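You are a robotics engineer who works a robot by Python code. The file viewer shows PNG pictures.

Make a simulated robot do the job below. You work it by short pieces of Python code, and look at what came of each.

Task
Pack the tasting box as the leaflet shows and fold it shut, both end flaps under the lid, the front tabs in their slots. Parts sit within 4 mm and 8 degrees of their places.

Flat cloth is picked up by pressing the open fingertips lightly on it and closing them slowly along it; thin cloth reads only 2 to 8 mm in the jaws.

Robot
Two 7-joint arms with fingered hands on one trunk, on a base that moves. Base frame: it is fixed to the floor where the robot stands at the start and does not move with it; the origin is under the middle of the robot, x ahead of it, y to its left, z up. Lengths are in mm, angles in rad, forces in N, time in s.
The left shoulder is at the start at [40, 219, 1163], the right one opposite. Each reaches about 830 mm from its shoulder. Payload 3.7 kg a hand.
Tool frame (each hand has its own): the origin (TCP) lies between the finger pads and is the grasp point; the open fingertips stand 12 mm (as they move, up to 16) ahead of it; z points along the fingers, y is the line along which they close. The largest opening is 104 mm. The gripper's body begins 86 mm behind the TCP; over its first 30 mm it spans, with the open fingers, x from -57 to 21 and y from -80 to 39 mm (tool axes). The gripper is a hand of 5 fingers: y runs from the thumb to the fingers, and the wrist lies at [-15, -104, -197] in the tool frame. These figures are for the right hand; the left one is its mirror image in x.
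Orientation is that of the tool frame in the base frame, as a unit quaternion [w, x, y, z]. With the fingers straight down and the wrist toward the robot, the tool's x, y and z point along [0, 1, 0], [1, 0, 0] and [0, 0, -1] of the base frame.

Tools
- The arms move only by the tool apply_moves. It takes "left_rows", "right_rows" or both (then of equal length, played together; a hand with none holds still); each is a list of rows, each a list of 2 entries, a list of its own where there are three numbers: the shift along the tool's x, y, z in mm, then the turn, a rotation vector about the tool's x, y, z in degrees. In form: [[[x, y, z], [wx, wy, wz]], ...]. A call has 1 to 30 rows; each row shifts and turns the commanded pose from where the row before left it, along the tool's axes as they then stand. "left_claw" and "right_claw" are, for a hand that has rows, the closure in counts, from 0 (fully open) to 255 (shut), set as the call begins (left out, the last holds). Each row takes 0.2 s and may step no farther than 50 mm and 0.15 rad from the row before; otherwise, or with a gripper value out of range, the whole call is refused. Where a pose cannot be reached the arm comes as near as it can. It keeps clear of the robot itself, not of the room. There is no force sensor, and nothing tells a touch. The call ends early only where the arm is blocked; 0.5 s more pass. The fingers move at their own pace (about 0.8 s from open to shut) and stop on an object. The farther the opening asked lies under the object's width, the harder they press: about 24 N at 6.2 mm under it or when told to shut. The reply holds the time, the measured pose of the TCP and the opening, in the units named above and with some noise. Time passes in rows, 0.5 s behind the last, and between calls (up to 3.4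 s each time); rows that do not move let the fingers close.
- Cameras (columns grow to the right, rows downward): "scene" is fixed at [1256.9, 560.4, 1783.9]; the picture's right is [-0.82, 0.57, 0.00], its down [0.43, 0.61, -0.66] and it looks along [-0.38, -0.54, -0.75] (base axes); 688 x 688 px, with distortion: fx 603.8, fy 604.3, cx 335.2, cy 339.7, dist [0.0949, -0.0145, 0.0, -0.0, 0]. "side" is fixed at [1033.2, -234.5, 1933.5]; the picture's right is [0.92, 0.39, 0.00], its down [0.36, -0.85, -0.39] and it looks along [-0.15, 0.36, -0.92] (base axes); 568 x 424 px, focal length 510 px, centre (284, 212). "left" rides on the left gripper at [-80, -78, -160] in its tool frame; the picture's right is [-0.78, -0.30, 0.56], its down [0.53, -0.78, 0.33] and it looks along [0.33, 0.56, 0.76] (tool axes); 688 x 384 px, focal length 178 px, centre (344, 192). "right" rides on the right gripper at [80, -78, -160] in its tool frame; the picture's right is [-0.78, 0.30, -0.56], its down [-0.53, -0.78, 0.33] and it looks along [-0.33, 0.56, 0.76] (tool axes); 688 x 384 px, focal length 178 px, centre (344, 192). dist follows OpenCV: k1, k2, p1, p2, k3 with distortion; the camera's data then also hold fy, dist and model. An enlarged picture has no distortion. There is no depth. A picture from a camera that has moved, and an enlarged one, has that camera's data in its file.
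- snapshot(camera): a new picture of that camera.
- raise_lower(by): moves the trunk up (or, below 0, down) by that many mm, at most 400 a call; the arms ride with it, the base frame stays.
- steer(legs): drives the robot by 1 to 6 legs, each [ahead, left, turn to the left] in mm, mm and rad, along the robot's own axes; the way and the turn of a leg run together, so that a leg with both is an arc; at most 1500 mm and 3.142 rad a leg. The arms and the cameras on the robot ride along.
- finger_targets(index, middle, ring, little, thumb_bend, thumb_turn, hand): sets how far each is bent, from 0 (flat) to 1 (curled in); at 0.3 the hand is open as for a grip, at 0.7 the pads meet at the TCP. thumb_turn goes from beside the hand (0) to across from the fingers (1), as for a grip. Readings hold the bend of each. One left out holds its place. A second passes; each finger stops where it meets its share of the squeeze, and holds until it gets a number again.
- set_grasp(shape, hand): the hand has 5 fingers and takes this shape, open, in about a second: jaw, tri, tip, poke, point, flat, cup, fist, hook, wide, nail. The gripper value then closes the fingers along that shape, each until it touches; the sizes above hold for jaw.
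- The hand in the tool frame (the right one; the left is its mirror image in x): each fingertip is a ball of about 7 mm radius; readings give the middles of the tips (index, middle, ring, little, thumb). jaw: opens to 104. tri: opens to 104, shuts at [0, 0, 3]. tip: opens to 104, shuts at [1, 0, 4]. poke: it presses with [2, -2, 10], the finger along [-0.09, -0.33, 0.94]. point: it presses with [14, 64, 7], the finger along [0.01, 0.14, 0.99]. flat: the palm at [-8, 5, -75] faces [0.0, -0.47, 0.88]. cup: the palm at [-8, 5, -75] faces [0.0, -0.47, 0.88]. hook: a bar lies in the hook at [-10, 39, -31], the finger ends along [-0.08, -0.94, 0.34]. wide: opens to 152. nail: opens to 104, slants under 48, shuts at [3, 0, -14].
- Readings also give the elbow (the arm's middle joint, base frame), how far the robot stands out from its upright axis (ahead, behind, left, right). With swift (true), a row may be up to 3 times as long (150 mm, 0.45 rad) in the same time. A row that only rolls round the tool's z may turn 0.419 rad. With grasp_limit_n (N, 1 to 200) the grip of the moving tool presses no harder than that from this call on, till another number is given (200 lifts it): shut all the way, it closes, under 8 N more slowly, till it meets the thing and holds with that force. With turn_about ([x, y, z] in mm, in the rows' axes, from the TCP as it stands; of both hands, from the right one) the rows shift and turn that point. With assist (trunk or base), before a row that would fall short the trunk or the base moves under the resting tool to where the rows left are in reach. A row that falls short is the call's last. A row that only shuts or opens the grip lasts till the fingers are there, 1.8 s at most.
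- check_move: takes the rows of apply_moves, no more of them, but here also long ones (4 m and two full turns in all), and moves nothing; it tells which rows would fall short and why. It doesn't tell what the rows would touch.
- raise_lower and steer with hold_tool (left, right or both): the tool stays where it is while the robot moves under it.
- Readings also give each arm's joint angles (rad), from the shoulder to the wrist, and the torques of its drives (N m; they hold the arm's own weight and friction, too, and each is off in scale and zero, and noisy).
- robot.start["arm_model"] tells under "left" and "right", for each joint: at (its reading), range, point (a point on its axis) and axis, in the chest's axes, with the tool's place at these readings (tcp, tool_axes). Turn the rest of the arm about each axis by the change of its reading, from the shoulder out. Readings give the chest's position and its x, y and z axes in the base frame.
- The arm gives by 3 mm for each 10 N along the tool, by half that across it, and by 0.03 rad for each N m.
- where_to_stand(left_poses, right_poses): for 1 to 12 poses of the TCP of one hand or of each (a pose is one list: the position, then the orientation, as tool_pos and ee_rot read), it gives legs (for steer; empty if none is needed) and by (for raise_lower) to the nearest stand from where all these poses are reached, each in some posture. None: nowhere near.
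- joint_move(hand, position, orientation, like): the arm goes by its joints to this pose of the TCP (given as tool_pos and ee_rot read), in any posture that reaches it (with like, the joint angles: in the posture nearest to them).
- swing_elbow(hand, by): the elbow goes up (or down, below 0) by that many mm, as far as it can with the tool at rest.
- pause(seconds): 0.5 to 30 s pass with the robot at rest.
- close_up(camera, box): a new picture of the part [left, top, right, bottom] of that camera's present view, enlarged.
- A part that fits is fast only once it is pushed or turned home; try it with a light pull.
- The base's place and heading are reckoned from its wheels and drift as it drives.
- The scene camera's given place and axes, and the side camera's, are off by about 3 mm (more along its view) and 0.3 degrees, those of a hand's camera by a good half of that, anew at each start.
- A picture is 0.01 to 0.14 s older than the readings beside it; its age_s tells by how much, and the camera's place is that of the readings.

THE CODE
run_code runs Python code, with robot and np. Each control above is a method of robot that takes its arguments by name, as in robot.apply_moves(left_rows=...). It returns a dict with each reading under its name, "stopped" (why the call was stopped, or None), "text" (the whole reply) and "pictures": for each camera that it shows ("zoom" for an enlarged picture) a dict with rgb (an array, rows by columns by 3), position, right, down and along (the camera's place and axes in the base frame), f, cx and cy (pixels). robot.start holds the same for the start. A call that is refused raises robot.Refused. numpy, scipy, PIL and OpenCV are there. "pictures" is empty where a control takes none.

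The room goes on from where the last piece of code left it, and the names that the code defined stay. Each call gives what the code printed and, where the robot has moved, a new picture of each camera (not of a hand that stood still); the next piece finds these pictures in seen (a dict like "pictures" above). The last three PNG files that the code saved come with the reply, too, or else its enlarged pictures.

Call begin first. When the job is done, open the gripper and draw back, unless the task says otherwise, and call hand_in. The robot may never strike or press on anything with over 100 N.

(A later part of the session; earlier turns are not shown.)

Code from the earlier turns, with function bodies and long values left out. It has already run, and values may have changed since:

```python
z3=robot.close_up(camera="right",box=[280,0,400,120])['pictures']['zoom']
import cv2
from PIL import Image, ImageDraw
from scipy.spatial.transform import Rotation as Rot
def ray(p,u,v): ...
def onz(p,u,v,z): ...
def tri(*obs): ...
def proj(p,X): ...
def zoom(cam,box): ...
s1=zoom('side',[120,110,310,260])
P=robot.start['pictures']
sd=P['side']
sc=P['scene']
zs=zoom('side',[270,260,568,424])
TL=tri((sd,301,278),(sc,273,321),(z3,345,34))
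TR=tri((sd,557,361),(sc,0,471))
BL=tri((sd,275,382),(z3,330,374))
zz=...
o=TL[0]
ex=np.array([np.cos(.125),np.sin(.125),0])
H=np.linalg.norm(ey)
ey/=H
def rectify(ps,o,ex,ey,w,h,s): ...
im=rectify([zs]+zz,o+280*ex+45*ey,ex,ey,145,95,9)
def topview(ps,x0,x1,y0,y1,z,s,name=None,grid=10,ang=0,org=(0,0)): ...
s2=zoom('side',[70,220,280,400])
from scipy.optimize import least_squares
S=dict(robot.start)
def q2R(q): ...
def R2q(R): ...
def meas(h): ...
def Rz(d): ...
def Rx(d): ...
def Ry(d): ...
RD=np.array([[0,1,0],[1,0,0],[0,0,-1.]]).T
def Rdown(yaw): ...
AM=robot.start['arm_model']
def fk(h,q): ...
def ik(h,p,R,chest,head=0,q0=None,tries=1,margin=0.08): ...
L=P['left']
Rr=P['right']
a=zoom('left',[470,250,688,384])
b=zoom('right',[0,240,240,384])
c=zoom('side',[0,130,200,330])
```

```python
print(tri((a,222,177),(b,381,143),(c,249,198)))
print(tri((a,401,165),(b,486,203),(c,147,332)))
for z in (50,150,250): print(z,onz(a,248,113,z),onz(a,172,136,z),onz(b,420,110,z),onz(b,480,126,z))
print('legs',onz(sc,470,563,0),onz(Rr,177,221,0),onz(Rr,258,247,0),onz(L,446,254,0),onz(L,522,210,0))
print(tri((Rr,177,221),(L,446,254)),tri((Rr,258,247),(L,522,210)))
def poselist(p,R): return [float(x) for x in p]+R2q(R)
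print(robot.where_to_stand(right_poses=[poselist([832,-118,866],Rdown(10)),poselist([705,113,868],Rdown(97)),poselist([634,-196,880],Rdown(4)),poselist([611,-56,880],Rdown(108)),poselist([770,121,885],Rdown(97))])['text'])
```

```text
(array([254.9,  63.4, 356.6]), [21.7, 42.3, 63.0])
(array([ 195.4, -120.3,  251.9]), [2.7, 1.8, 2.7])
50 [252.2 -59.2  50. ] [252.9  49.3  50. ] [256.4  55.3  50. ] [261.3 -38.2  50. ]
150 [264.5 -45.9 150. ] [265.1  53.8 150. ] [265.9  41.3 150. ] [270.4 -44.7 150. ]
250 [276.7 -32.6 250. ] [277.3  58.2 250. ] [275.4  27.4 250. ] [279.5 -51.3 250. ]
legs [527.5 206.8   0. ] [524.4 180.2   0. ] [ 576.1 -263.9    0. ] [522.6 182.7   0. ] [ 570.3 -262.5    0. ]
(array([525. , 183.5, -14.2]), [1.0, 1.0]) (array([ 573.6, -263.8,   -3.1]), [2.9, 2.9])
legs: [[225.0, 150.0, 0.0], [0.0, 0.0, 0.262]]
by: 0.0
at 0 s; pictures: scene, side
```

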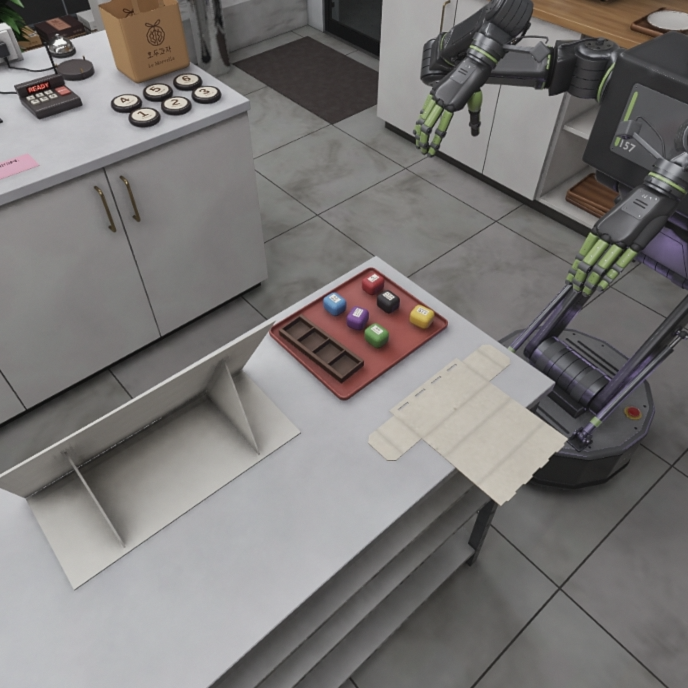

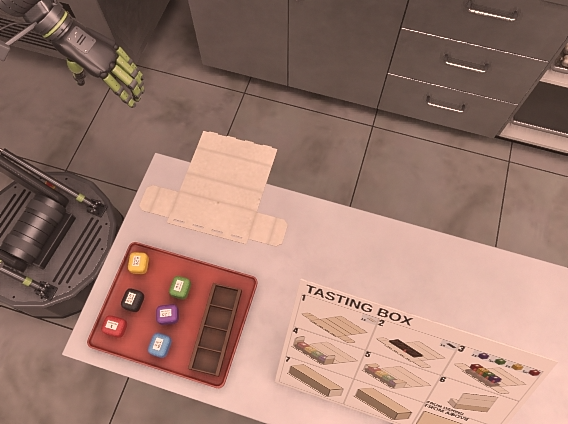

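```python
np.set_printoptions(precision=2,suppress=True)
tests=[([832,-118,866],10),([832,-118,930],10),([705,113,868],97),([705,113,940],97),([634,-196,880],4),([611,-56,880],108),([720,-68,880],96),([722,-131,880],28),([770,121,885],97),([770,121,950],97)]
for base in [(190,70,10,1161),(190,70,10,1100)]:
    print(base)
    for p,y in tests:
        e,q,el=ik('right',p,Rdown(y),np.array([base[0]+3,base[1],base[3]]),base[2])
        print(p,y,e,q,el.round())
```

```text
(190, 70, 10, 1161)
[832, -118, 866] 10 0.0 [ 1.02  0.85 -1.06  1.5  -2.29  1.08 -2.52] [ 499. -330. 1055.]
[832, -118, 930] 10 0.0 [ 1.12  0.87 -1.01  1.54 -2.22  1.22 -2.54] [ 506. -332. 1077.]
[705, 113, 868] 97 25.6 [ 1.94  0.38 -2.49  1.74 -1.84  0.05 -2.92] [ 567. -193. 1255.]
[705, 113, 940] 97 30.2 [ 2.13  0.4  -2.49  1.84 -1.73  0.09 -2.92] [ 544. -205. 1305.]
[634, -196, 880] 4 0.0 [ 0.97  1.51 -1.3   2.3  -2.41  1.01 -1.99] [ 356. -444. 1145.]
[611, -56, 880] 108 47.3 [ 2.03  0.97 -2.49  2.29 -2.25  0.5  -2.92] [ 486. -360. 1232.]
[720, -68, 880] 96 43.2 [ 1.98  0.94 -2.49  1.96 -2.21  0.24 -2.92] [ 495. -352. 1227.]
[722, -131, 880] 28 0.0 [ 0.92  1.18 -1.06  1.92 -2.09  0.96 -2.69] [ 430. -402. 1086.]
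[770, 121, 885] 97 34.7 [ 1.92  0.33 -2.49  1.57 -1.83  0.01 -2.92] [ 570. -180. 1251.]
[770, 121, 950] 97 38.5 [ 2.08  0.36 -2.49  1.66 -1.75  0.05 -2.92] [ 552. -190. 1294.]
(190, 70, 10, 1100)
[832, -118, 866] 10 0.0 [ 1.12  0.87 -1.01  1.54 -2.22  1.21 -2.54] [ 506. -332. 1015.]
[832, -118, 930] 10 0.0 [ 1.23  0.86 -0.97  1.55 -2.16  1.35 -2.58] [ 516. -328. 1038.]
[705, 113, 868] 97 29.4 [ 2.1   0.4  -2.49  1.83 -1.75  0.09 -2.92] [ 548. -203. 1237.]
[705, 113, 940] 97 35.2 [ 2.28  0.42 -2.49  1.9  -1.64  0.11 -2.92] [ 518. -214. 1282.]
[634, -196, 880] 4 0.0 [ 1.12  1.55 -1.21  2.34 -2.19  1.13 -2.11] [ 348. -447. 1096.]
[611, -56, 880] 108 53.5 [ 2.25  0.96 -2.49  2.37 -2.07  0.6  -2.92] [ 468. -361. 1210.]
[720, -68, 880] 96 49.3 [ 2.16  0.95 -2.49  2.05 -2.08  0.38 -2.92] [ 478. -357. 1196.]
[722, -131, 880] 28 0.0 [ 1.    1.19 -0.96  1.96 -1.98  1.12 -2.72] [ 435. -403. 1038.]
[770, 121, 885] 97 38.2 [ 2.07  0.36 -2.49  1.66 -1.76  0.05 -2.92] [ 553. -190. 1231.]
[770, 121, 950] 97 43.0 [ 2.22  0.37 -2.49  1.72 -1.67  0.08 -2.92] [ 531. -199. 1270.]
at 0 s; pictures: none, as the robot has not moved
```

```python
qm=[1.52,0.79,-0.83,2.03,1.22,-1.94,0.99]
for base in [(190,70,10,1161),(190,70,10,1100)]:
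    print(base)
    for p,y in tests:
        e,q,el=ik('right',p,Rdown(y),np.array([base[0]+3,base[1],base[3]]),base[2],q0=qm)
        print(p,y,e,q,el.round())
```

```text
(190, 70, 10, 1161)
[832, -118, 866] 10 0.0 [ 1.02  0.85 -1.06  1.5   0.85 -1.08  0.63] [ 499. -330. 1055.]
[832, -118, 930] 10 0.0 [ 1.12  0.87 -1.01  1.54  0.92 -1.22  0.6 ] [ 506. -332. 1077.]
[705, 113, 868] 97 0.0 [ 1.04  0.43 -1.01  1.37  1.48 -1.29 -0.79] [ 544. -210. 1022.]
[705, 113, 940] 97 0.0 [ 1.1   0.4  -0.87  1.42  1.46 -1.46 -0.7 ] [ 555. -200. 1039.]
[634, -196, 880] 4 0.0 [ 0.97  1.51 -1.3   2.3   0.73 -1.01  1.15] [ 356. -444. 1145.]
[611, -56, 880] 108 0.0 [ 0.74  0.93 -0.75  1.85  1.7  -1.43 -1.01] [ 455. -356. 1024.]
[720, -68, 880] 96 0.0 [ 0.86  0.74 -0.68  1.43  1.58 -1.51 -1.06] [ 494. -308. 1015.]
[722, -131, 880] 28 0.0 [ 0.67  1.1  -0.73  1.92  1.01 -1.08  0.37] [ 423. -393. 1049.]
[770, 121, 885] 97 0.0 [ 1.18  0.28 -1.    0.97  1.54 -1.34 -1.01] [ 566. -159. 1054.]
[770, 121, 950] 97 0.0 [ 1.22  0.25 -0.83  1.01  1.44 -1.51 -0.92] [ 572. -151. 1068.]
(190, 70, 10, 1100)
[832, -118, 866] 10 0.0 [ 1.12  0.87 -1.01  1.54  0.92 -1.21  0.6 ] [ 506. -332. 1015.]
[832, -118, 930] 10 0.0 [ 1.22  0.86 -0.96  1.55  0.98 -1.35  0.56] [ 516. -328. 1037.]
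[705, 113, 868] 97 0.0 [ 1.08  0.4  -0.88  1.42  1.45 -1.45 -0.71] [ 552. -201.  972.]
[705, 113, 940] 97 0.0 [ 1.2   0.38 -0.82  1.42  1.5  -1.56 -0.63] [ 567. -192. 1005.]
[634, -196, 880] 4 0.0 [ 1.12  1.55 -1.21  2.34  0.96 -1.13  1.03] [ 348. -447. 1096.]
[611, -56, 880] 108 0.0 [ 0.82  0.91 -0.65  1.89  1.75 -1.58 -0.9 ] [ 469. -350.  973.]
[720, -68, 880] 96 0.0 [ 0.95  0.74 -0.63  1.47  1.61 -1.62 -0.97] [ 507. -306.  974.]
[722, -131, 880] 28 0.0 [ 0.85  1.14 -0.77  1.96  1.12 -1.19  0.39] [ 434. -397. 1016.]
[770, 121, 885] 97 0.0 [ 1.21  0.25 -0.83  1.01  1.44 -1.5  -0.93] [ 571. -151. 1005.]
[770, 121, 950] 97 0.0 [ 1.32  0.23 -0.8   1.    1.46 -1.59 -0.87] [ 580. -145. 1039.]
at 0 s; pictures: none, as the robot has not moved
```

```python
CMD={h:meas(h) for h in ('left','right')}
def upd(r):
    global S
    for k,v in r.items():
        if k!='pictures': S[k]=v
    if r.get('stopped'): print('STOPPED:',r['stopped'])
    return r
def sync(*hs):
    for h in hs or ('left','right'): CMD[h]=meas(h)
def show(*hs):
    for h in hs or ('left','right'):
        p,R=meas(h);c,C=CMD[h]
        print(h,p,'err',(p-c).round(1),np.degrees(Rot.from_matrix(R@C.T).as_rotvec()).round(1),'w',S[h+'_gripper_width'],'q',S[h+'_joint angles'],'el',S[h+'_elbow'])
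def jmove(h,p,R,like=None):
    kw=dict(hand=h,position=[float(x) for x in p],orientation=R2q(R))
    if like is not None: kw['like']=[float(x) for x in like]
    r=upd(robot.joint_move(**kw));CMD[h]=(np.array(p,float),R);return r
try:
    r=jmove('right',[450,-230,1130],Rdown(0),qm);print(r['text'])
except robot.Refused as e: print('refused',e)
```

```text
clock: 6.2
left_tool_pos: [477.4, 183.3, 1111.2]
left_ee_rot: [-0.001, 0.708, 0.707, 0.0]
left_gripper_width: 103.6
left_shape: jaw
left_bend: [0.3, 0.3, 0.3, 0.3, 0.3, 0.97]
left_fingertips: [[-6.0, 58.4, 2.4], [11.3, 59.1, 5.2], [27.8, 59.9, 0.2], [43.4, 57.0, -19.0], [-0.1, -58.8, 1.8]]
left_joint angles: [1.583, 0.812, -1.054, 1.997, 1.194, -1.763, 1.037]
left_joint torques: [12.51, 0.52, 6.25, -0.8, -0.44, 0.25, -0.19]
left_elbow: [271.5, 436.6, 1173.5]
right_tool_pos: [449.6, -231.1, 1129.9]
right_ee_rot: [0.0, 0.706, 0.708, 0.001]
right_gripper_width: 103.8
right_shape: jaw
right_bend: [0.3, 0.3, 0.3, 0.3, 0.3, 0.97]
right_fingertips: [[5.6, 57.2, 3.3], [-11.4, 59.2, 3.4], [-27.6, 59.9, -0.4], [-43.1, 57.1, -19.3], [0.0, -58.9, 2.5]]
right_joint angles: [1.635, 0.983, -1.028, 2.066, 1.312, -1.749, 0.972]
right_joint torques: [12.92, -0.93, 6.56, -1.84, -0.62, 0.19, 0.01]
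right_elbow: [229.1, -475.4, 1183.8]
trunk travel left (down, up): [-400.0, 71.0]
robot x, y, heading: [0.4, -2.4, 0.002]
stands out: [555.0, 345.0, 511.0, 548.0]
chest position: [2.6, 0.4, 1160.6]
chest axes: [[1.0, 0.0, -0.002], [0.0, 1.0, 0.0002], [0.002, -0.0002, 1.0]]
at 6 s; pictures: scene, right, side
```

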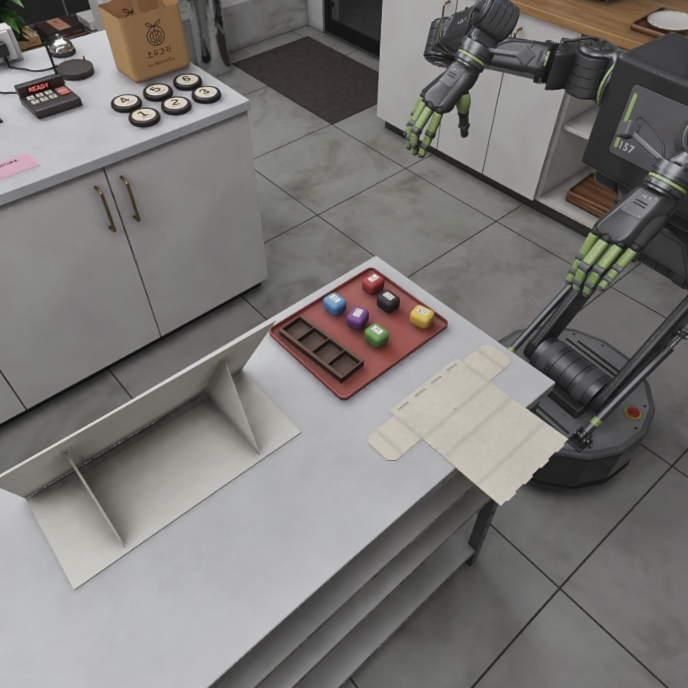

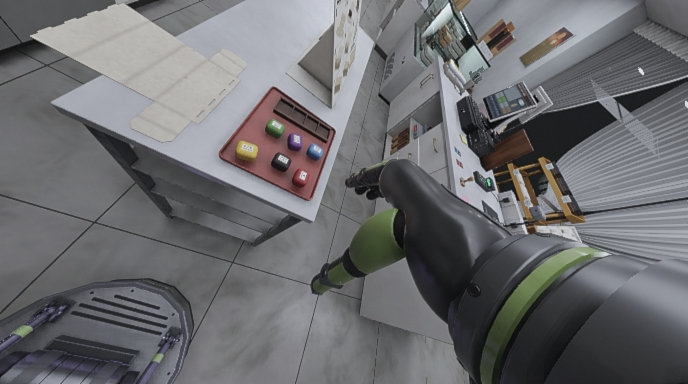

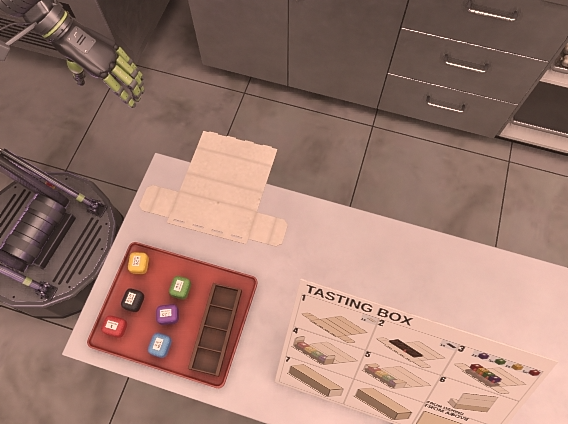

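```python
def interp(a,b,n):
    (p0,R0),(p1,R1)=a,b
    rv=Rot.from_matrix(R0.T@R1).as_rotvec()
    return [(p0+(p1-p0)*k/n,R0@Rot.from_rotvec(rv*k/n).as_matrix()) for k in range(1,n+1)]
def nsteps(a,b,mm,deg):
    return max(1,int(np.ceil(max(np.linalg.norm(b[0]-a[0])/mm,np.degrees(Rot.from_matrix(a[1].T@b[1]).magnitude())/deg)-1e-6)))
def path(h,wps,mm=30,deg=7):
    cur=CMD[h];out=[]
    for w in wps:
        p=np.array(w[0],float);R=cur[1] if (len(w)<2 or w[1] is None) else w[1]
        m=w[2] if len(w)>2 else mm
        out+=interp(cur,(p,R),nsteps(cur,(p,R),m,deg));cur=(p,R)
    return out
def torows(start,poses):
    rows=[];p0,R0=start
    for p,R in poses:
        rows.append([[float(x) for x in R0.T@(p-p0)],[float(x) for x in np.degrees(Rot.from_matrix(R0.T@R).as_rotvec())]]);p0,R0=p,R
    return rows
LAST={}
def play(left=None,right=None,lc=None,rc=None,**kw):
    seq={h:list(v) for h,v in (('left',left),('right',right)) if v is not None}
    n=max(len(v) for v in seq.values())
    for h in seq: seq[h]+= [seq[h][-1]]*(n-len(seq[h]))
    for i in range(0,n,30):
        a={}
        for h in seq: a[h+'_rows']=torows(CMD[h],seq[h][i:i+30])
        if lc is not None: a['left_claw']=int(lc)
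        if rc is not None: a['right_claw']=int(rc)
        r=upd(robot.apply_moves(**a,**kw));LAST.update(r['pictures'])
        for h in seq: CMD[h]=seq[h][i:i+30][-1]
        if r.get('stopped'):
            print(r['text'][:600]);sync(*seq.keys());raise RuntimeError('stopped')
    return r
def go(h,wps,claw=None,mm=30,deg=7,**kw):
    ps=path(h,wps,mm,deg)
    return play(**{h:ps,('lc' if h=='left' else 'rc'):claw},**kw)
def grip(h,claw,n=1,**kw):
    return play(**{h:[CMD[h]]*n,('lc' if h=='left' else 'rc'):claw},**kw)
def chk(h,wps,mm=100,deg=25):
    ps=path(h,wps,mm,deg);r=robot.check_move(**{h+'_rows':torows(CMD[h],ps)});print(r['text'][:700]);return r
sync()
go('left',[([400,300,1130],Rdown(0))]);show()
r=upd(robot.steer(legs=[[0,70,0],[185,0,0],[0,0,0.17]]));print(r['text']);sync()
```

```text
left [ 398.8  301.8 1130.8] err [-1.2  1.8  0.8] [-0.1 -0.1 -0. ] w 103.7 q [1.539, 1.264, -0.86, 2.178, 1.443, -1.724, 0.838] el [150.8, 517.6, 1167.7]
right [ 450.1 -228.7 1129.6] err [ 0.5  2.4 -0.3] [0. 0. 0.] w 103.8 q [1.634, 0.981, -1.028, 2.066, 1.311, -1.749, 0.972] el [227.9, -472.7, 1183.2]
clock: 11.7
left_tool_pos: [527.4, 435.0, 1131.3]
left_ee_rot: [0.001, 0.642, 0.767, -0.001]
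left_gripper_width: 103.7
left_shape: jaw
left_bend: [0.3, 0.3, 0.3, 0.3, 0.3, 0.97]
left_fingertips: [[-6.0, 58.4, 2.4], [11.3, 59.1, 5.2], [27.8, 59.9, 0.2], [43.4, 57.0, -19.0], [-0.1, -58.8, 1.8]]
left_joint angles: [1.541, 1.258, -0.86, 2.176, 1.443, -1.726, 0.838]
left_joint torques: [8.3, 1.08, 5.65, -1.29, -0.3, 0.33, -0.18]
left_elbow: [245.7, 606.4, 1169.2]
right_tool_pos: [669.2, -77.6, 1129.3]
right_ee_rot: [0.001, 0.641, 0.768, 0.001]
right_gripper_width: 103.8
right_shape: jaw
right_bend: [0.3, 0.3, 0.3, 0.3, 0.3, 0.97]
right_fingertips: [[5.6, 57.2, 3.3], [-11.4, 59.2, 3.4], [-27.6, 59.9, -0.4], [-43.1, 57.1, -19.3], [0.0, -58.9, 2.5]]
right_joint angles: [1.634, 0.981, -1.03, 2.065, 1.311, -1.749, 0.972]
right_joint torques: [12.4, -1.64, 6.32, -1.5, -0.62, 0.19, 0.05]
right_elbow: [495.8, -354.6, 1180.7]
trunk travel left (down, up): [-397.0, 74.0]
robot x, y, heading: [187.8, 70.4, 0.173]
stands out: [526.0, 346.0, 591.0, 547.0]
chest position: [188.6, 70.2, 1159.3]
chest axes: [[0.9846, 0.1749, -0.0017], [-0.1749, 0.9846, -0.0004], [0.0016, 0.0007, 1.0]]
at 12 s; pictures: scene, right, left, side
```

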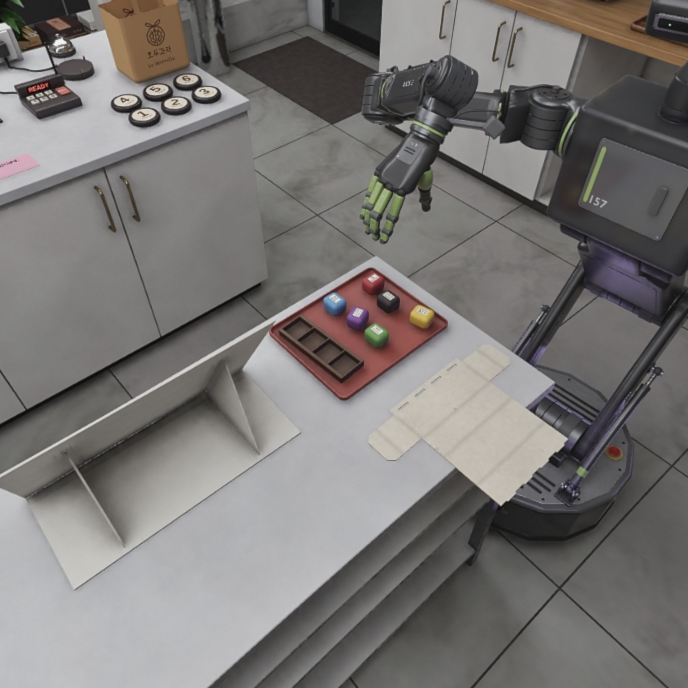

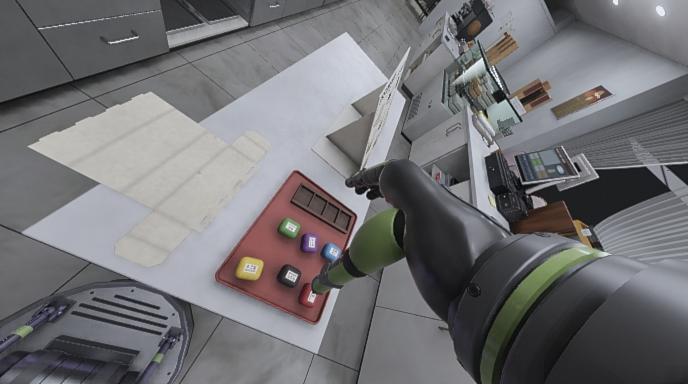

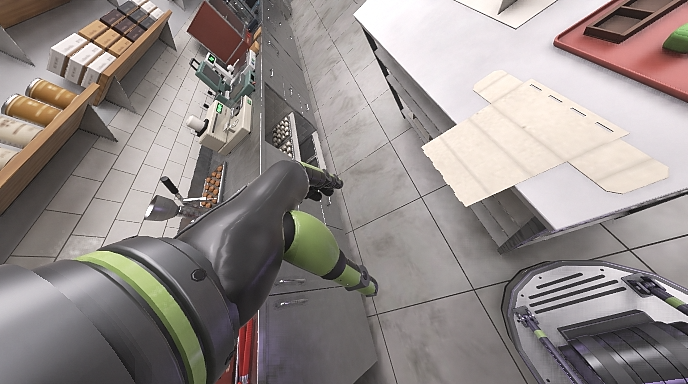

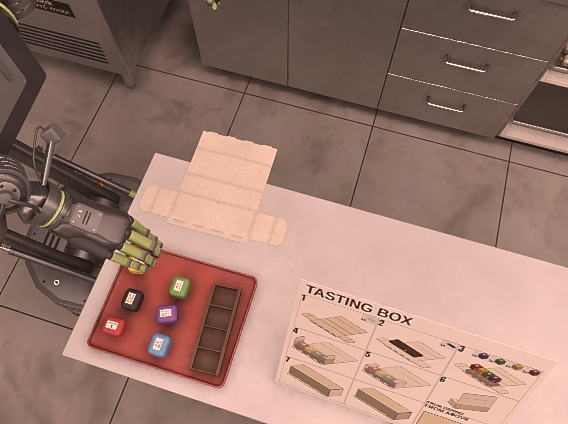

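```python
def snap(cam):
    r=upd(robot.snapshot(camera=cam));LAST.update(r['pictures']);return r['pictures'][cam]
def look(cam,pts,pad=6,p=None):
    p=p or snap(cam)
    uv=np.array([proj(p,X) for X in pts]);H,W=p['rgb'].shape[:2]
    a=np.maximum(uv.min(0)-pad,0);b=np.minimum(uv.max(0)+pad,[W,H])
    z=robot.close_up(camera=cam,box=[int(a[0]),int(a[1]),int(np.ceil(b[0])),int(np.ceil(b[1]))]);upd(z)
    z=z['pictures']['zoom'];z['cam']=cam
    if cam in('left','right'): z['tool']=meas(cam)
    return z
def sheet(ps,name,cols=2,scale=1):
    ims=[(p['rgb'] if isinstance(p,dict) else np.array(p)) for p in ps]
    h=max(i.shape[0] for i in ims);w=max(i.shape[1] for i in ims);rows=(len(ims)+cols-1)//cols
    o=np.zeros((rows*h,cols*w,3),np.uint8)
    for k,i in enumerate(ims): o[(k//cols)*h:(k//cols)*h+i.shape[0],(k%cols)*w:(k%cols)*w+i.shape[1]]=i
    I=Image.fromarray(o)
    if scale!=1: I=I.resize((int(I.width*scale),int(I.height*scale)),Image.LANCZOS)
    I.save(name)
BASEP=[[618,55,852],[808,79,852],[797,160,852],[608,137,852]]
INSP=[[786,-35,872],[846,-25,872],[877,-201,872],[817,-211,872],[786,-35,852],[817,-211,852]]
VB=[];VI=[]
for p,yaw in [([669,-77,1060],10),([740,-60,980],10),([760,0,980],50),([760,60,980],97),([770,-130,980],70),([720,-190,980],30)]:
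    go('right',[(p,Rdown(yaw))]);show('right')
    robot.pause(seconds=0.5)
    VB.append(look('right',BASEP));VI.append(look('right',INSP))
sheet(VB,'vb.png');sheet(VI,'vi.png')
```

```text
right [ 669.   -76.  1059.7] err [ 0.   1.  -0.3] [ 0.  -0.  -0.3] w 103.8 q [1.471, 1.04, -1.082, 2.173, 1.178, -1.625, 1.035] el [481.7, -368.4, 1149.8]
right [741.  -59.7 980.7] err [1.  0.3 0.7] [-0.   0.  -0.3] w 103.9 q [1.311, 0.939, -1.192, 1.941, 0.956, -1.401, 0.958] el [500.9, -345.2, 1115.9]
right [761.2  -0.9 979.4] err [ 1.2 -0.9 -0.6] [ 0.1 -0.  -0.1] w 103.9 q [1.309, 0.815, -1.148, 1.66, 1.347, -1.164, 0.098] el [524.7, -314.2, 1111.3]
right [760.   61.3 980.2] err [0.  1.3 0.2] [ 0.2  0.  -0. ] w 103.9 q [1.361, 0.506, -1.105, 1.173, 1.766, -1.422, -0.908] el [567.9, -224.8, 1110.8]
right [ 772.5 -132.8  980.5] err [ 2.5 -2.8  0.5] [ 0.2 -0.   0.2] w 103.9 q [1.262, 0.988, -1.037, 1.389, 1.777, -1.309, -0.728] el [490.4, -357.7, 1114.2]
right [ 721.3 -189.7  980.3] err [1.3 0.3 0.3] [ 0. -0. -0.] w 103.9 q [1.162, 1.346, -1.045, 1.888, 1.412, -1.079, 0.188] el [402.4, -425.3, 1135.7]
at 26 s; pictures: scene, right, side, vb.png, vi.png
```

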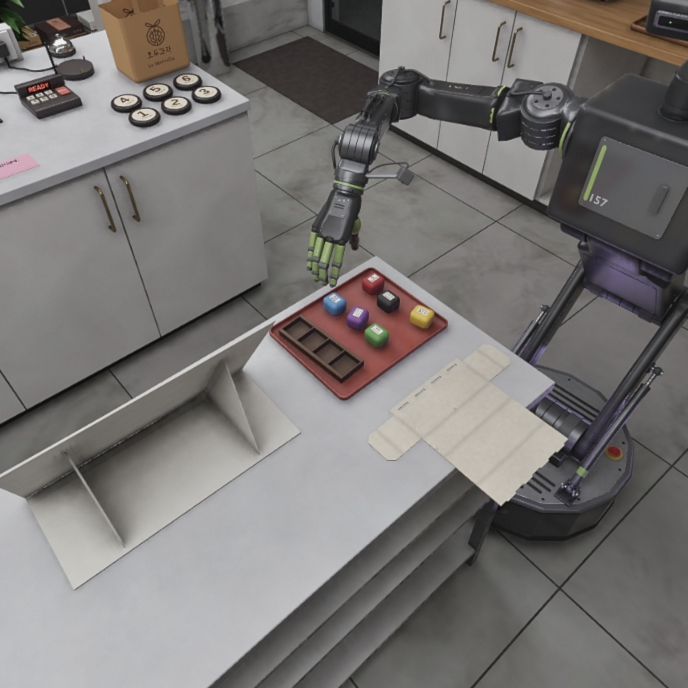

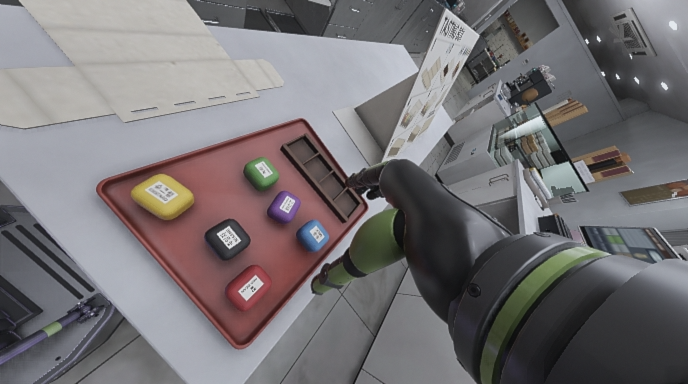

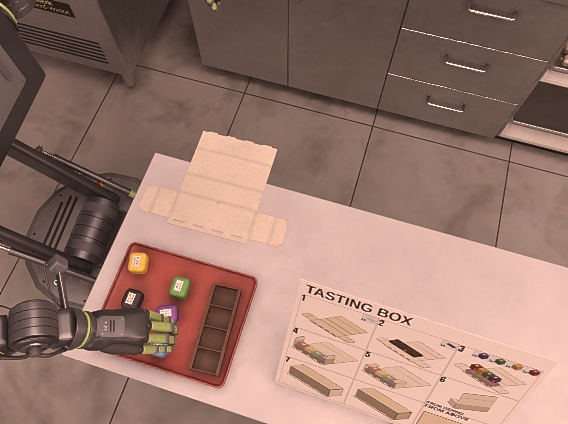

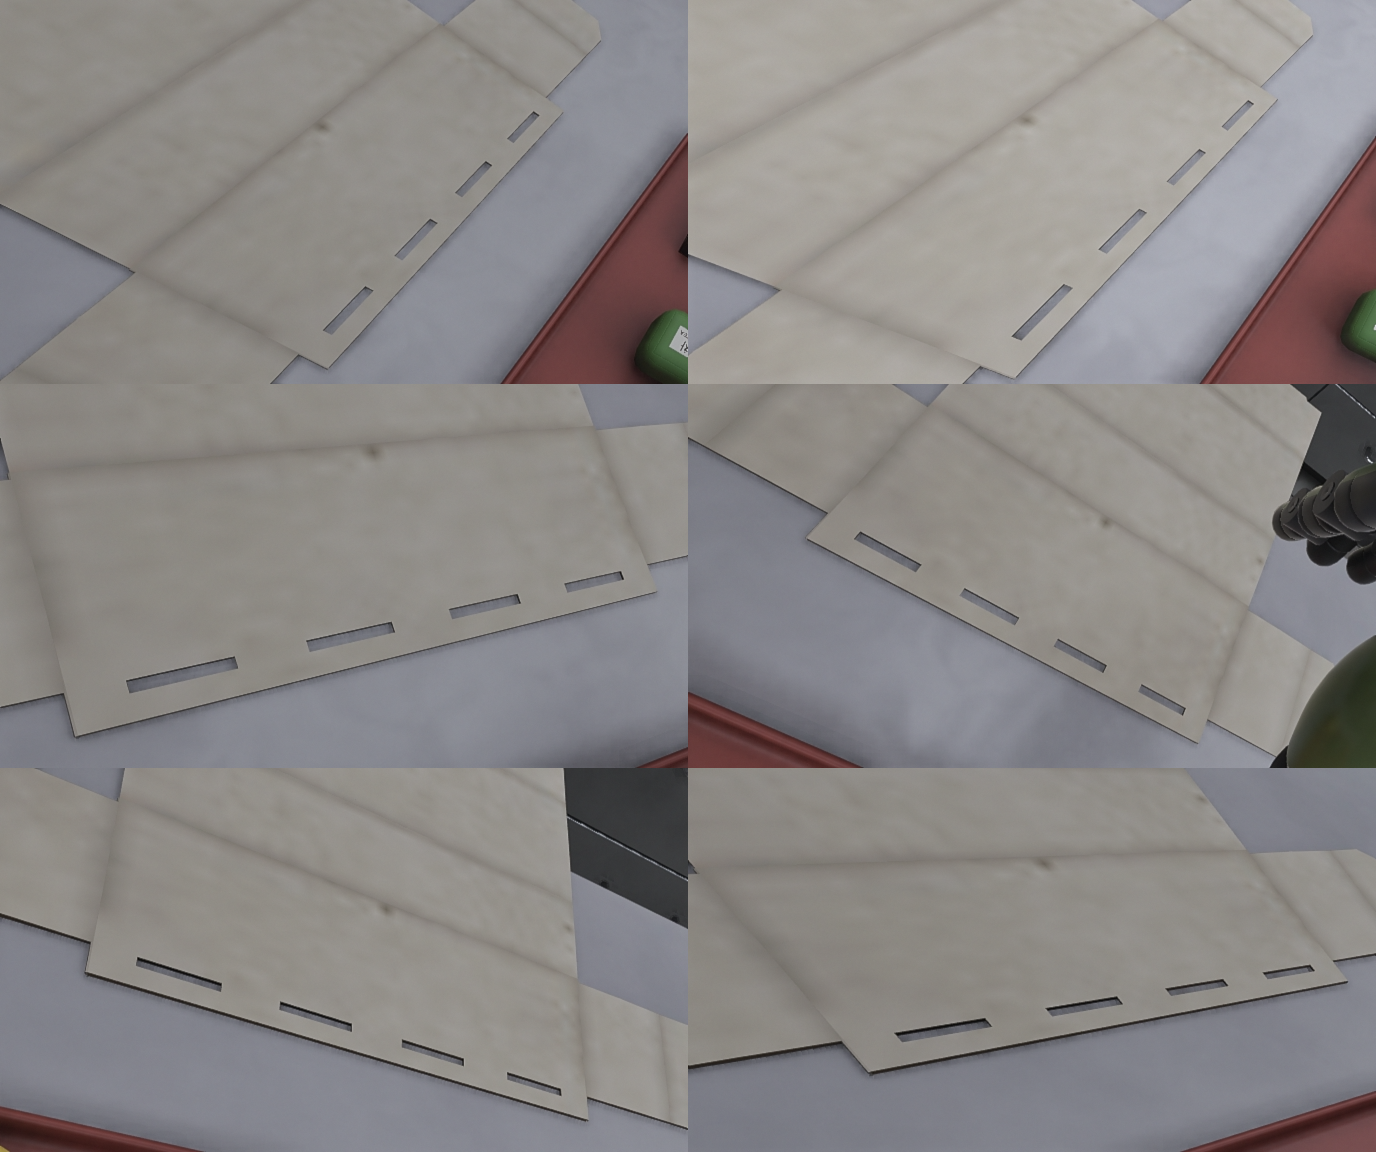

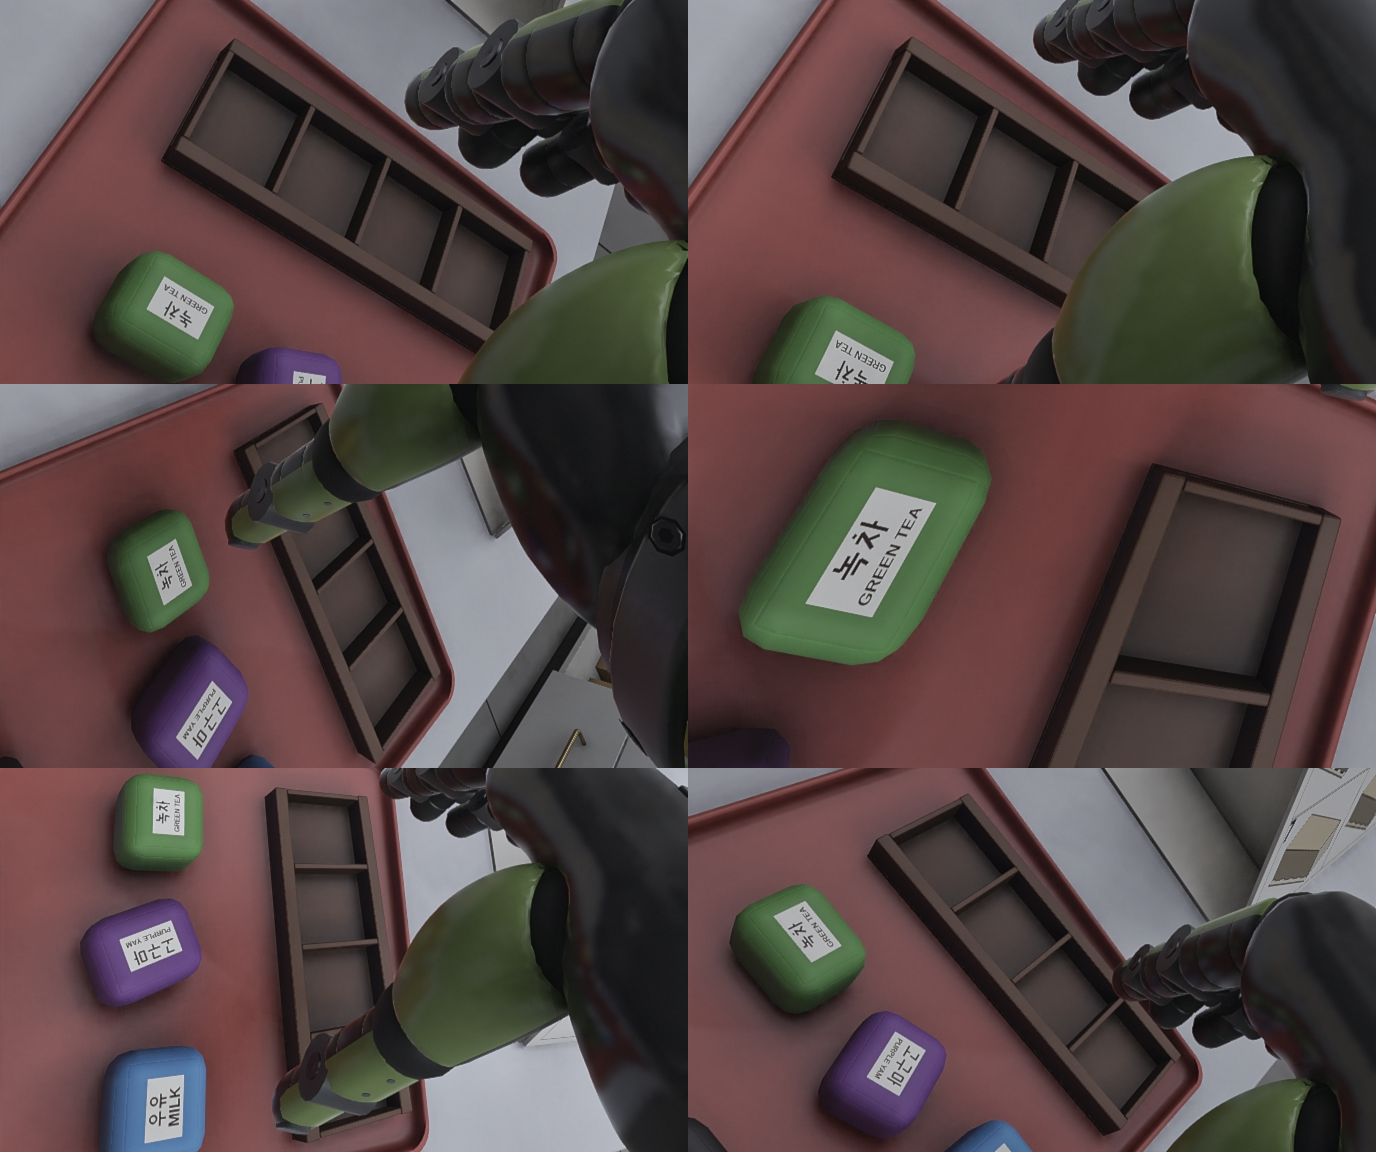

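```python
def sp(V,u,v,cols=2,w=688,h=384): return (V[int(v//h)*cols+int(u//w)],u%w,v%h)
OBS={
'fn':[sp(VB,*a) for a in [(329,367),(1015,377),(76,736),(806,538),(85,972),(871,1072)]],
'ff':[sp(VB,*a) for a in [(563,113),(1278,99),(656,591),(1197,742),(587,1118),(1348,981)]],
'bn':[sp(VB,*a) for a in [(135,272),(781,289),(10,479),(928,406),(118,801),(697,873)]],
'bf':[sp(VB,*a) for a in [(443,24),(1161,21),(597,429),(1249,609),(578,982),(1254,853)]],
'spot':[sp(VB,*a) for a in [(323,127),(1027,120),(374,453),(1106,522),(387,909),(1045,863)]],
'A':[sp(VI,*a) for a in [(176,150),(846,169),(245,449),(1166,474),(277,788),(881,838)]],
'B':[sp(VI,*a) for a in [(235,40),(912,38),(323,404),(1340,517),(366,796),(969,795)]],
'C':[sp(VI,*a) for a in [(532,243),(440,675),(411,1112),(1178,1056)]],
'D':[sp(VI,*a) for a in [(376,754),(306,1137),(1124,1124)]],
'g1':[sp(VI,*a) for a in [(164,277),(833,331),(173,539),(936,503),(185,789),(803,901)]],
'g2':[sp(VI,*a) for a in [(214,311),(894,364),(192,588),(872,617),(184,835),(841,949)]],
'g3':[sp(VI,*a) for a in [(197,340),(163,604),(805,604),(152,835),(812,962)]],
}
for k,o in OBS.items(): print(k,*tri(*o))
CAL={'left':np.zeros(6),'right':np.zeros(6)}
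def corr(p,c=None):
    if c is None: c=CAL.get(p.get('cam'),np.zeros(6))
    M=np.array([p['right'],p['down'],p['along']]).T
    M2=M@Rot.from_rotvec(np.radians(c[3:])).as_matrix()
    q=dict(p);q['position']=p['position']+M@c[:3];q['right'],q['down'],q['along']=M2.T;q['cam0']=p.get('cam');q['cam']=None
    return q
def resid(c):
    r=list(c[:3]/1.7*0.5)+list(c[3:]/0.17*0.5)
    for k,o in OBS.items():
        oo=[(corr(p,c),u,v) for p,u,v in o];X,_=tri(*oo)
        for p,u,v in oo:
            a,d=ray(p,u,v);r+=list((X-a)-d*((X-a)@d))
    return np.array(r)
s=least_squares(resid,np.zeros(6));print(s.x);CAL['right']=s.x
PT={}
for k,o in OBS.items():
    PT[k],e=tri(*[(corr(p),u,v) for p,u,v in o]);print(k,PT[k],e)
```

```text
fn [615.57  52.81 852.9 ] [1.9, 0.8, 0.8, 1.4, 0.9, 0.8]
ff [803.8   76.76 853.97] [1.6, 0.3, 0.6, 1.5, 0.5, 0.3]
bn [605.21 133.13 852.97] [1.4, 0.4, 0.7, 1.7, 0.6, 1.2]
bf [794.85 157.64 853.26] [1.6, 1.9, 0.5, 1.5, 0.8, 0.8]
spot [702.1  143.16 854.29] [1.5, 0.8, 0.8, 1.6, 0.8, 0.8]
A [780.07 -35.88 870.58] [2.2, 2.4, 0.8, 1.5, 1.0, 1.1]
B [841.24 -24.97 870.97] [2.1, 1.3, 0.7, 2.1, 0.2, 0.5]
C [ 871.89 -203.46  871.84] [1.8, 1.0, 1.2, 2.1]
D [ 814.29 -212.85  867.87] [0.6, 1.4, 1.7]
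g1 [725.05 -60.6  889.67] [2.4, 1.5, 1.3, 1.5, 1.0, 1.1]
g2 [728.44 -83.49 888.63] [2.1, 1.2, 0.9, 2.1, 0.8, 1.1]
g3 [715.27 -85.08 888.07] [1.9, 0.9, 1.2, 1.0, 1.3]
[ 1.8  -1.44  1.81 -0.24 -0.61  0.04]
fn [614.87  53.69 852.44] [1.5, 1.0, 0.8, 0.5, 1.4, 1.0]
ff [803.56  77.93 851.48] [1.0, 0.9, 0.6, 0.9, 0.8, 0.5]
bn [604.37 134.5  852.02] [1.1, 0.9, 0.8, 0.5, 1.3, 1.4]
bf [794.73 159.3  850.41] [1.7, 1.0, 0.7, 0.6, 1.8, 1.2]
spot [701.63 144.65 852.39] [1.2, 0.9, 0.9, 0.5, 1.4, 1.1]
A [779.8  -35.04 868.83] [1.5, 1.9, 0.7, 1.0, 0.8, 1.3]
B [841.12 -24.05 868.51] [1.5, 0.8, 0.8, 1.6, 0.4, 0.5]
C [ 872.03 -202.62  868.63] [0.8, 0.5, 1.6, 2.1]
D [ 813.98 -212.06  866.23] [0.5, 1.5, 1.5]
g1 [724.84 -59.83 888.72] [1.7, 1.1, 1.1, 1.0, 0.6, 0.9]
g2 [728.23 -82.72 887.66] [1.4, 0.8, 0.9, 1.4, 0.5, 1.0]
g3 [714.9  -84.33 887.34] [1.1, 0.6, 0.5, 1.1, 1.2]
at 26 s; pictures: none, as the robot has not moved
```

```python
CAL['right']=CAL['right']*0.75
go('right',[([720,-60,1000],Rdown(10))])
ps=[]
for i in range(6):
    snap('right');p,R=meas('right');ps.append(np.r_[p,np.degrees(Rot.from_matrix(R@CMD['right'][1].T).as_rotvec())])
print(np.array(ps))
def shape(h,s): return upd(robot.set_grasp(shape=s,hand=h))
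TAB={};ims=[]
for s in ('tri','tip','nail'):
    shape('right',s)
    for c in (0,60,90,120,150,200,255):
        grip('right',c,2);TAB[s,c]=(S['right_gripper_width'],S['right_fingertips'],S['right_bend'])
        print(s,c,*TAB[s,c])
        if c==120:
            ims.append(look('scene',[np.array(CMD['right'][0])+d for d in ([-70,0,-20],[70,0,-20],[0,0,130],[0,-60,60],[0,60,0])]))
sheet(ims,'shapes.png',cols=3,scale=0.7)
```

```text
[[ 721.4   -59.8  1002.4     0.09   -0.07   -0.02]
 [ 721.4   -59.8  1002.4     0.09   -0.07   -0.02]
 [ 721.4   -59.8  1002.4     0.09   -0.07   -0.02]
 [ 721.4   -59.8  1002.4     0.09   -0.07   -0.02]
 [ 721.4   -59.8  1002.4     0.09   -0.07   -0.02]
 [ 721.4   -59.8  1002.4     0.09   -0.07   -0.02]]
tri 0 102.1 [[8.4, 58.0, 2.9], [-9.4, 58.5, 4.1], [-25.7, -6.4, -54.8], [-36.2, -9.2, -61.2], [-0.4, -59.6, 2.2]] [0.31, 0.3, 0.95, 0.96, 0.3, 0.97]
tri 60 76.8 [[8.5, 45.5, 4.3], [-8.8, 46.7, 3.6], [-25.7, -6.4, -54.8], [-35.4, -8.2, -62.3], [0.0, -46.5, 3.0]] [0.4, 0.39, 0.95, 0.96, 0.41, 0.99]
tri 90 66.4 [[8.6, 40.3, 3.6], [-9.2, 40.9, 3.9], [-25.7, -6.4, -54.8], [-35.4, -8.2, -62.3], [0.0, -42.6, 2.9]] [0.44, 0.44, 0.95, 0.96, 0.45, 0.99]
tri 120 53.8 [[8.9, 34.2, 3.8], [-8.9, 35.8, 4.5], [-25.7, -6.4, -54.8], [-35.8, -8.6, -61.0], [-0.2, -34.6, 2.5]] [0.49, 0.49, 0.95, 0.96, 0.5, 1.0]
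tri 150 43.1 [[8.1, 28.1, 4.3], [-9.1, 28.4, 4.2], [-25.7, -6.4, -54.8], [-36.7, -7.8, -61.3], [-0.8, -29.1, 2.5]] [0.53, 0.54, 0.95, 0.96, 0.52, 1.0]
tri 200 19.5 [[8.0, 17.4, 4.0], [-9.1, 17.6, 3.9], [-25.7, -6.4, -54.8], [-36.3, -7.5, -60.6], [0.0, -19.8, 3.0]] [0.61, 0.62, 0.95, 0.96, 0.63, 1.0]
tri 255 0.2 [[6.4, 2.2, 4.5], [-8.9, 4.0, 2.1], [-24.6, -7.6, -58.5], [-36.0, -8.0, -65.1], [-0.8, -2.6, 2.0]] [0.71, 0.71, 0.97, 0.99, 0.7, 1.0]
tip 0 102.1 [[0.2, 56.9, 3.2], [-9.4, -4.0, -46.8], [-23.9, -5.8, -55.9], [-37.6, -7.9, -62.7], [-0.6, -58.7, 2.1]] [0.31, 0.93, 0.95, 0.96, 0.33, 0.97]
tip 60 79.9 [[-0.1, 46.3, 4.2], [-9.4, -4.0, -46.8], [-23.9, -5.8, -55.9], [-37.6, -7.9, -62.7], [-0.1, -47.7, 2.9]] [0.39, 0.93, 0.95, 0.96, 0.39, 0.99]
tip 90 68.2 [[0.4, 40.1, 3.5], [-9.4, -4.0, -46.8], [-24.7, -6.5, -55.2], [-37.6, -7.9, -62.7], [0.5, -41.5, 3.6]] [0.44, 0.93, 0.95, 0.96, 0.44, 1.0]
tip 120 55.2 [[-0.3, 35.2, 3.9], [-9.4, -4.0, -46.8], [-24.7, -6.5, -55.2], [-36.5, -7.7, -61.2], [0.2, -35.8, 2.6]] [0.48, 0.93, 0.95, 0.96, 0.49, 1.0]
tip 150 41.6 [[0.1, 29.3, 4.0], [-9.4, -4.0, -46.8], [-24.7, -6.5, -55.2], [-37.3, -7.6, -61.8], [-0.1, -29.1, 2.4]] [0.53, 0.93, 0.95, 0.96, 0.54, 1.0]
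tip 200 21.0 [[0.1, 18.1, 3.8], [-9.4, -4.0, -46.8], [-24.7, -6.5, -55.2], [-36.3, -8.3, -61.9], [-0.3, -19.3, 3.9]] [0.61, 0.93, 0.95, 0.96, 0.62, 1.0]
tip 255 0.2 [[2.9, 1.4, 4.2], [-8.8, -4.2, -49.9], [-24.9, -7.1, -58.1], [-35.3, -8.5, -64.5], [-3.2, -4.1, 1.5]] [0.7, 0.95, 0.97, 0.98, 0.7, 1.0]
nail 0 96.9 [[0.6, 59.5, 2.1], [-9.0, -4.1, -47.8], [-24.7, -7.6, -57.0], [-36.6, -7.7, -62.2], [0.0, -60.9, 1.8]] [0.31, 0.93, 0.95, 0.96, 0.3, 0.97]
nail 60 80.0 [[0.1, 46.9, 3.5], [-9.0, -4.1, -47.8], [-24.7, -7.6, -57.0], [-36.6, -7.7, -62.2], [0.3, -47.5, 3.0]] [0.39, 0.93, 0.95, 0.96, 0.4, 0.98]
nail 90 69.2 [[0.1, 38.0, 0.3], [-9.0, -4.1, -47.8], [-24.7, -7.6, -57.0], [-36.6, -7.7, -62.2], [0.3, -40.8, 2.5]] [0.47, 0.93, 0.95, 0.96, 0.45, 1.0]
nail 120 55.2 [[0.1, 34.5, -8.4], [-9.2, -2.6, -47.0], [-25.0, -7.5, -55.4], [-35.9, -7.9, -61.7], [-0.4, -34.5, -9.1]] [0.54, 0.93, 0.95, 0.96, 0.38, 1.0]
nail 150 42.7 [[0.4, 28.6, -14.0], [-8.9, -4.4, -47.3], [-25.0, -7.5, -55.4], [-35.9, -7.9, -61.7], [0.1, -29.7, -14.9]] [0.62, 0.93, 0.95, 0.96, 0.41, 1.0]
nail 200 22.4 [[1.1, 18.4, -13.0], [-8.9, -4.4, -47.3], [-25.0, -7.5, -55.4], [-35.9, -7.9, -61.7], [1.8, -19.1, -15.4]] [0.72, 0.93, 0.95, 0.96, 0.5, 1.0]
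nail 255 0.0 [[4.3, 3.1, -14.0], [-9.1, -3.4, -50.1], [-24.8, -6.5, -58.5], [-35.5, -7.7, -64.2], [2.5, -6.8, -15.9]] [0.77, 0.95, 0.97, 0.98, 0.5, 1.0]
at 57 s; pictures: scene, right, side, shapes.png
```

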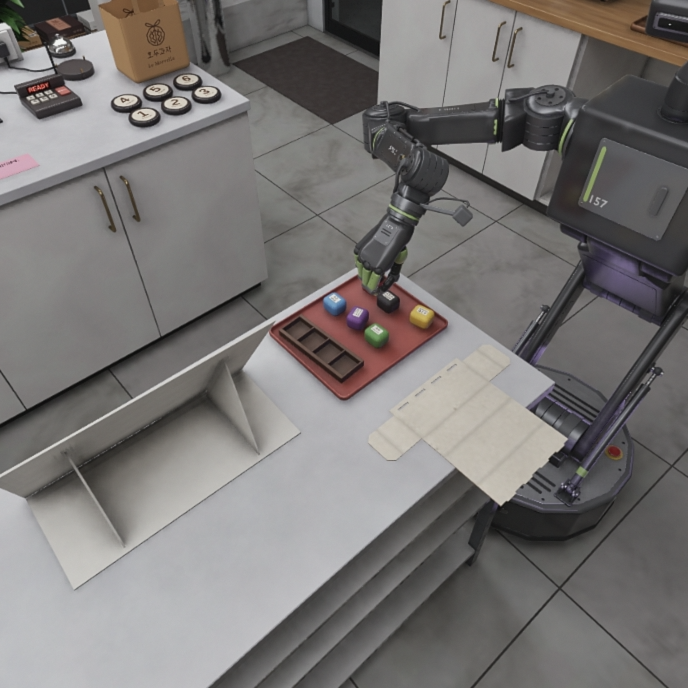

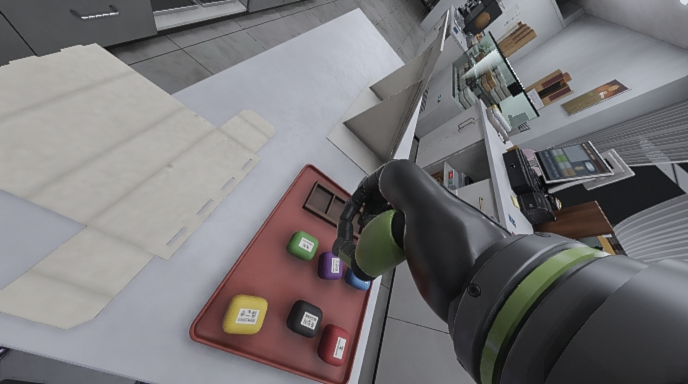

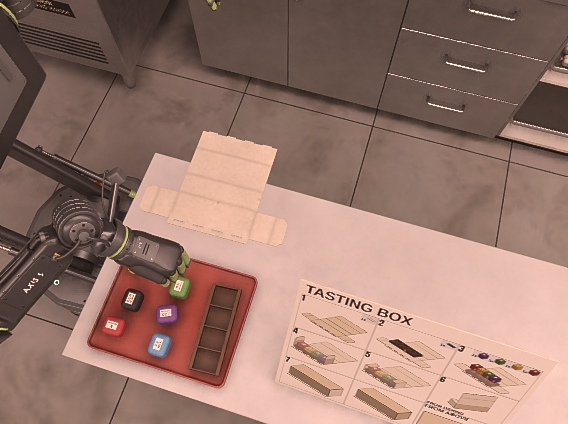

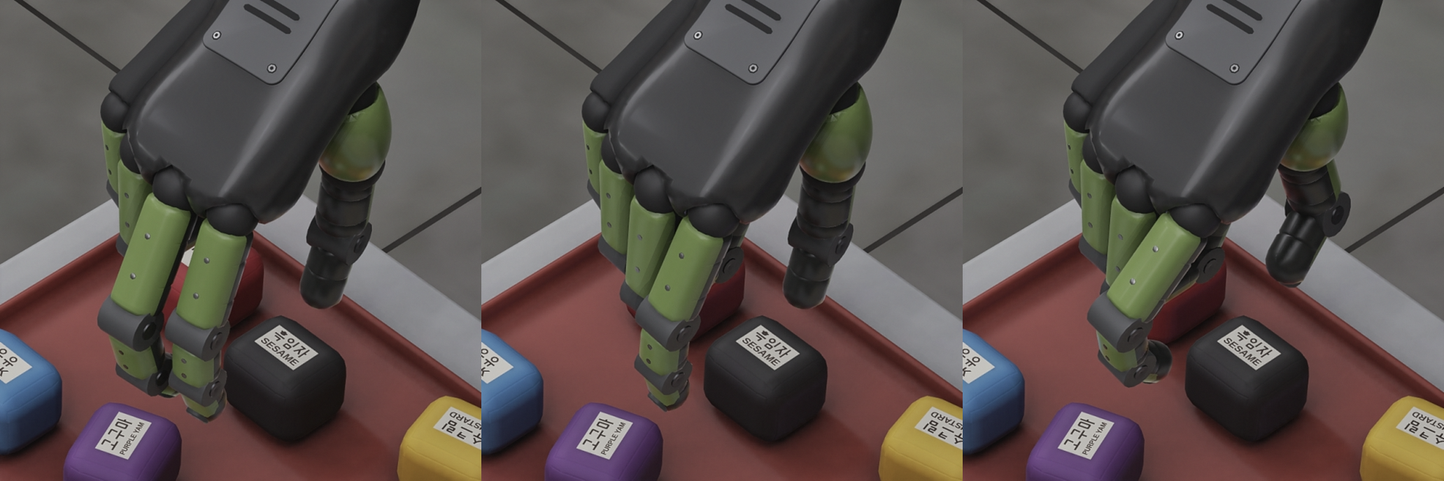

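```python
shape('right','tri')
def tips(h):
    p,R=meas(h);return np.array([p+R@np.array(t) for t in S[h+'_fingertips']])
def settle(h,p,R,tol=0.5,it=2,**kw):
    # closed-loop on the measured pose, in free air
    p=np.array(p,float)
    for i in range(it):
        m,M=meas(h);e=p-m;er=Rot.from_matrix(R@M.T)
        if np.linalg.norm(e)<tol and np.degrees(er.magnitude())<0.3: break
        go(h,[(CMD[h][0]+e,er.as_matrix()@CMD[h][1])],**kw)
    m,M=meas(h);print(' settle',h,m,'err',(m-p).round(1),np.degrees(Rot.from_matrix(M@R.T).as_rotvec()).round(1))
def rel(h,d,**kw): return go(h,[(CMD[h][0]+np.array(d,float),None)],**kw)
def overlay(p,pts,col=(0,255,255),r=3,lines=None):
    I=Image.fromarray(p['rgb'].copy());D=ImageDraw.Draw(I);pc=corr(p)
    for X in pts:
        u,v=proj(pc,X);D.ellipse([u-r,v-r,u+r,v+r],outline=col)
    for ln in lines or []:
        D.line([tuple(proj(pc,X)) for X in ln],fill=(255,255,0))
    return I
IC=np.array([826.7,-118.4,868.5])
go('right',[([IC[0],IC[1],950],Rdown(10.2)),([IC[0],IC[1],888],None,15)],claw=84)
settle('right',[IC[0],IC[1],888],Rdown(10.2))
print(tips('right'),S['right_gripper_width'])
a=look('right',INSP);b=look('side',INSP+[[827,-118,930]]);c=look('scene',INSP+[[827,-118,930]])
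sheet([overlay(a,tips('right'),lines=[[PT[k] for k in 'ABCDA']]),overlay(b,tips('right'),lines=[[PT[k] for k in 'ABCDA']]),overlay(c,tips('right'),lines=[[PT[k] for k in 'ABCDA']])],'o.png')
```

```text
settle right [ 826.4 -121.   888.9] err [-0.3 -2.6  0.9] [-0.   0.2 -0.4]
[[ 866.09 -104.69  885.28]
 [ 869.7  -122.64  885.08]
 [ 823.97 -146.5   943.91]
 [ 825.06 -157.38  951.31]
 [ 784.24 -129.    885.62]] 71.0
at 62 s; pictures: scene, right, side, o.png
```

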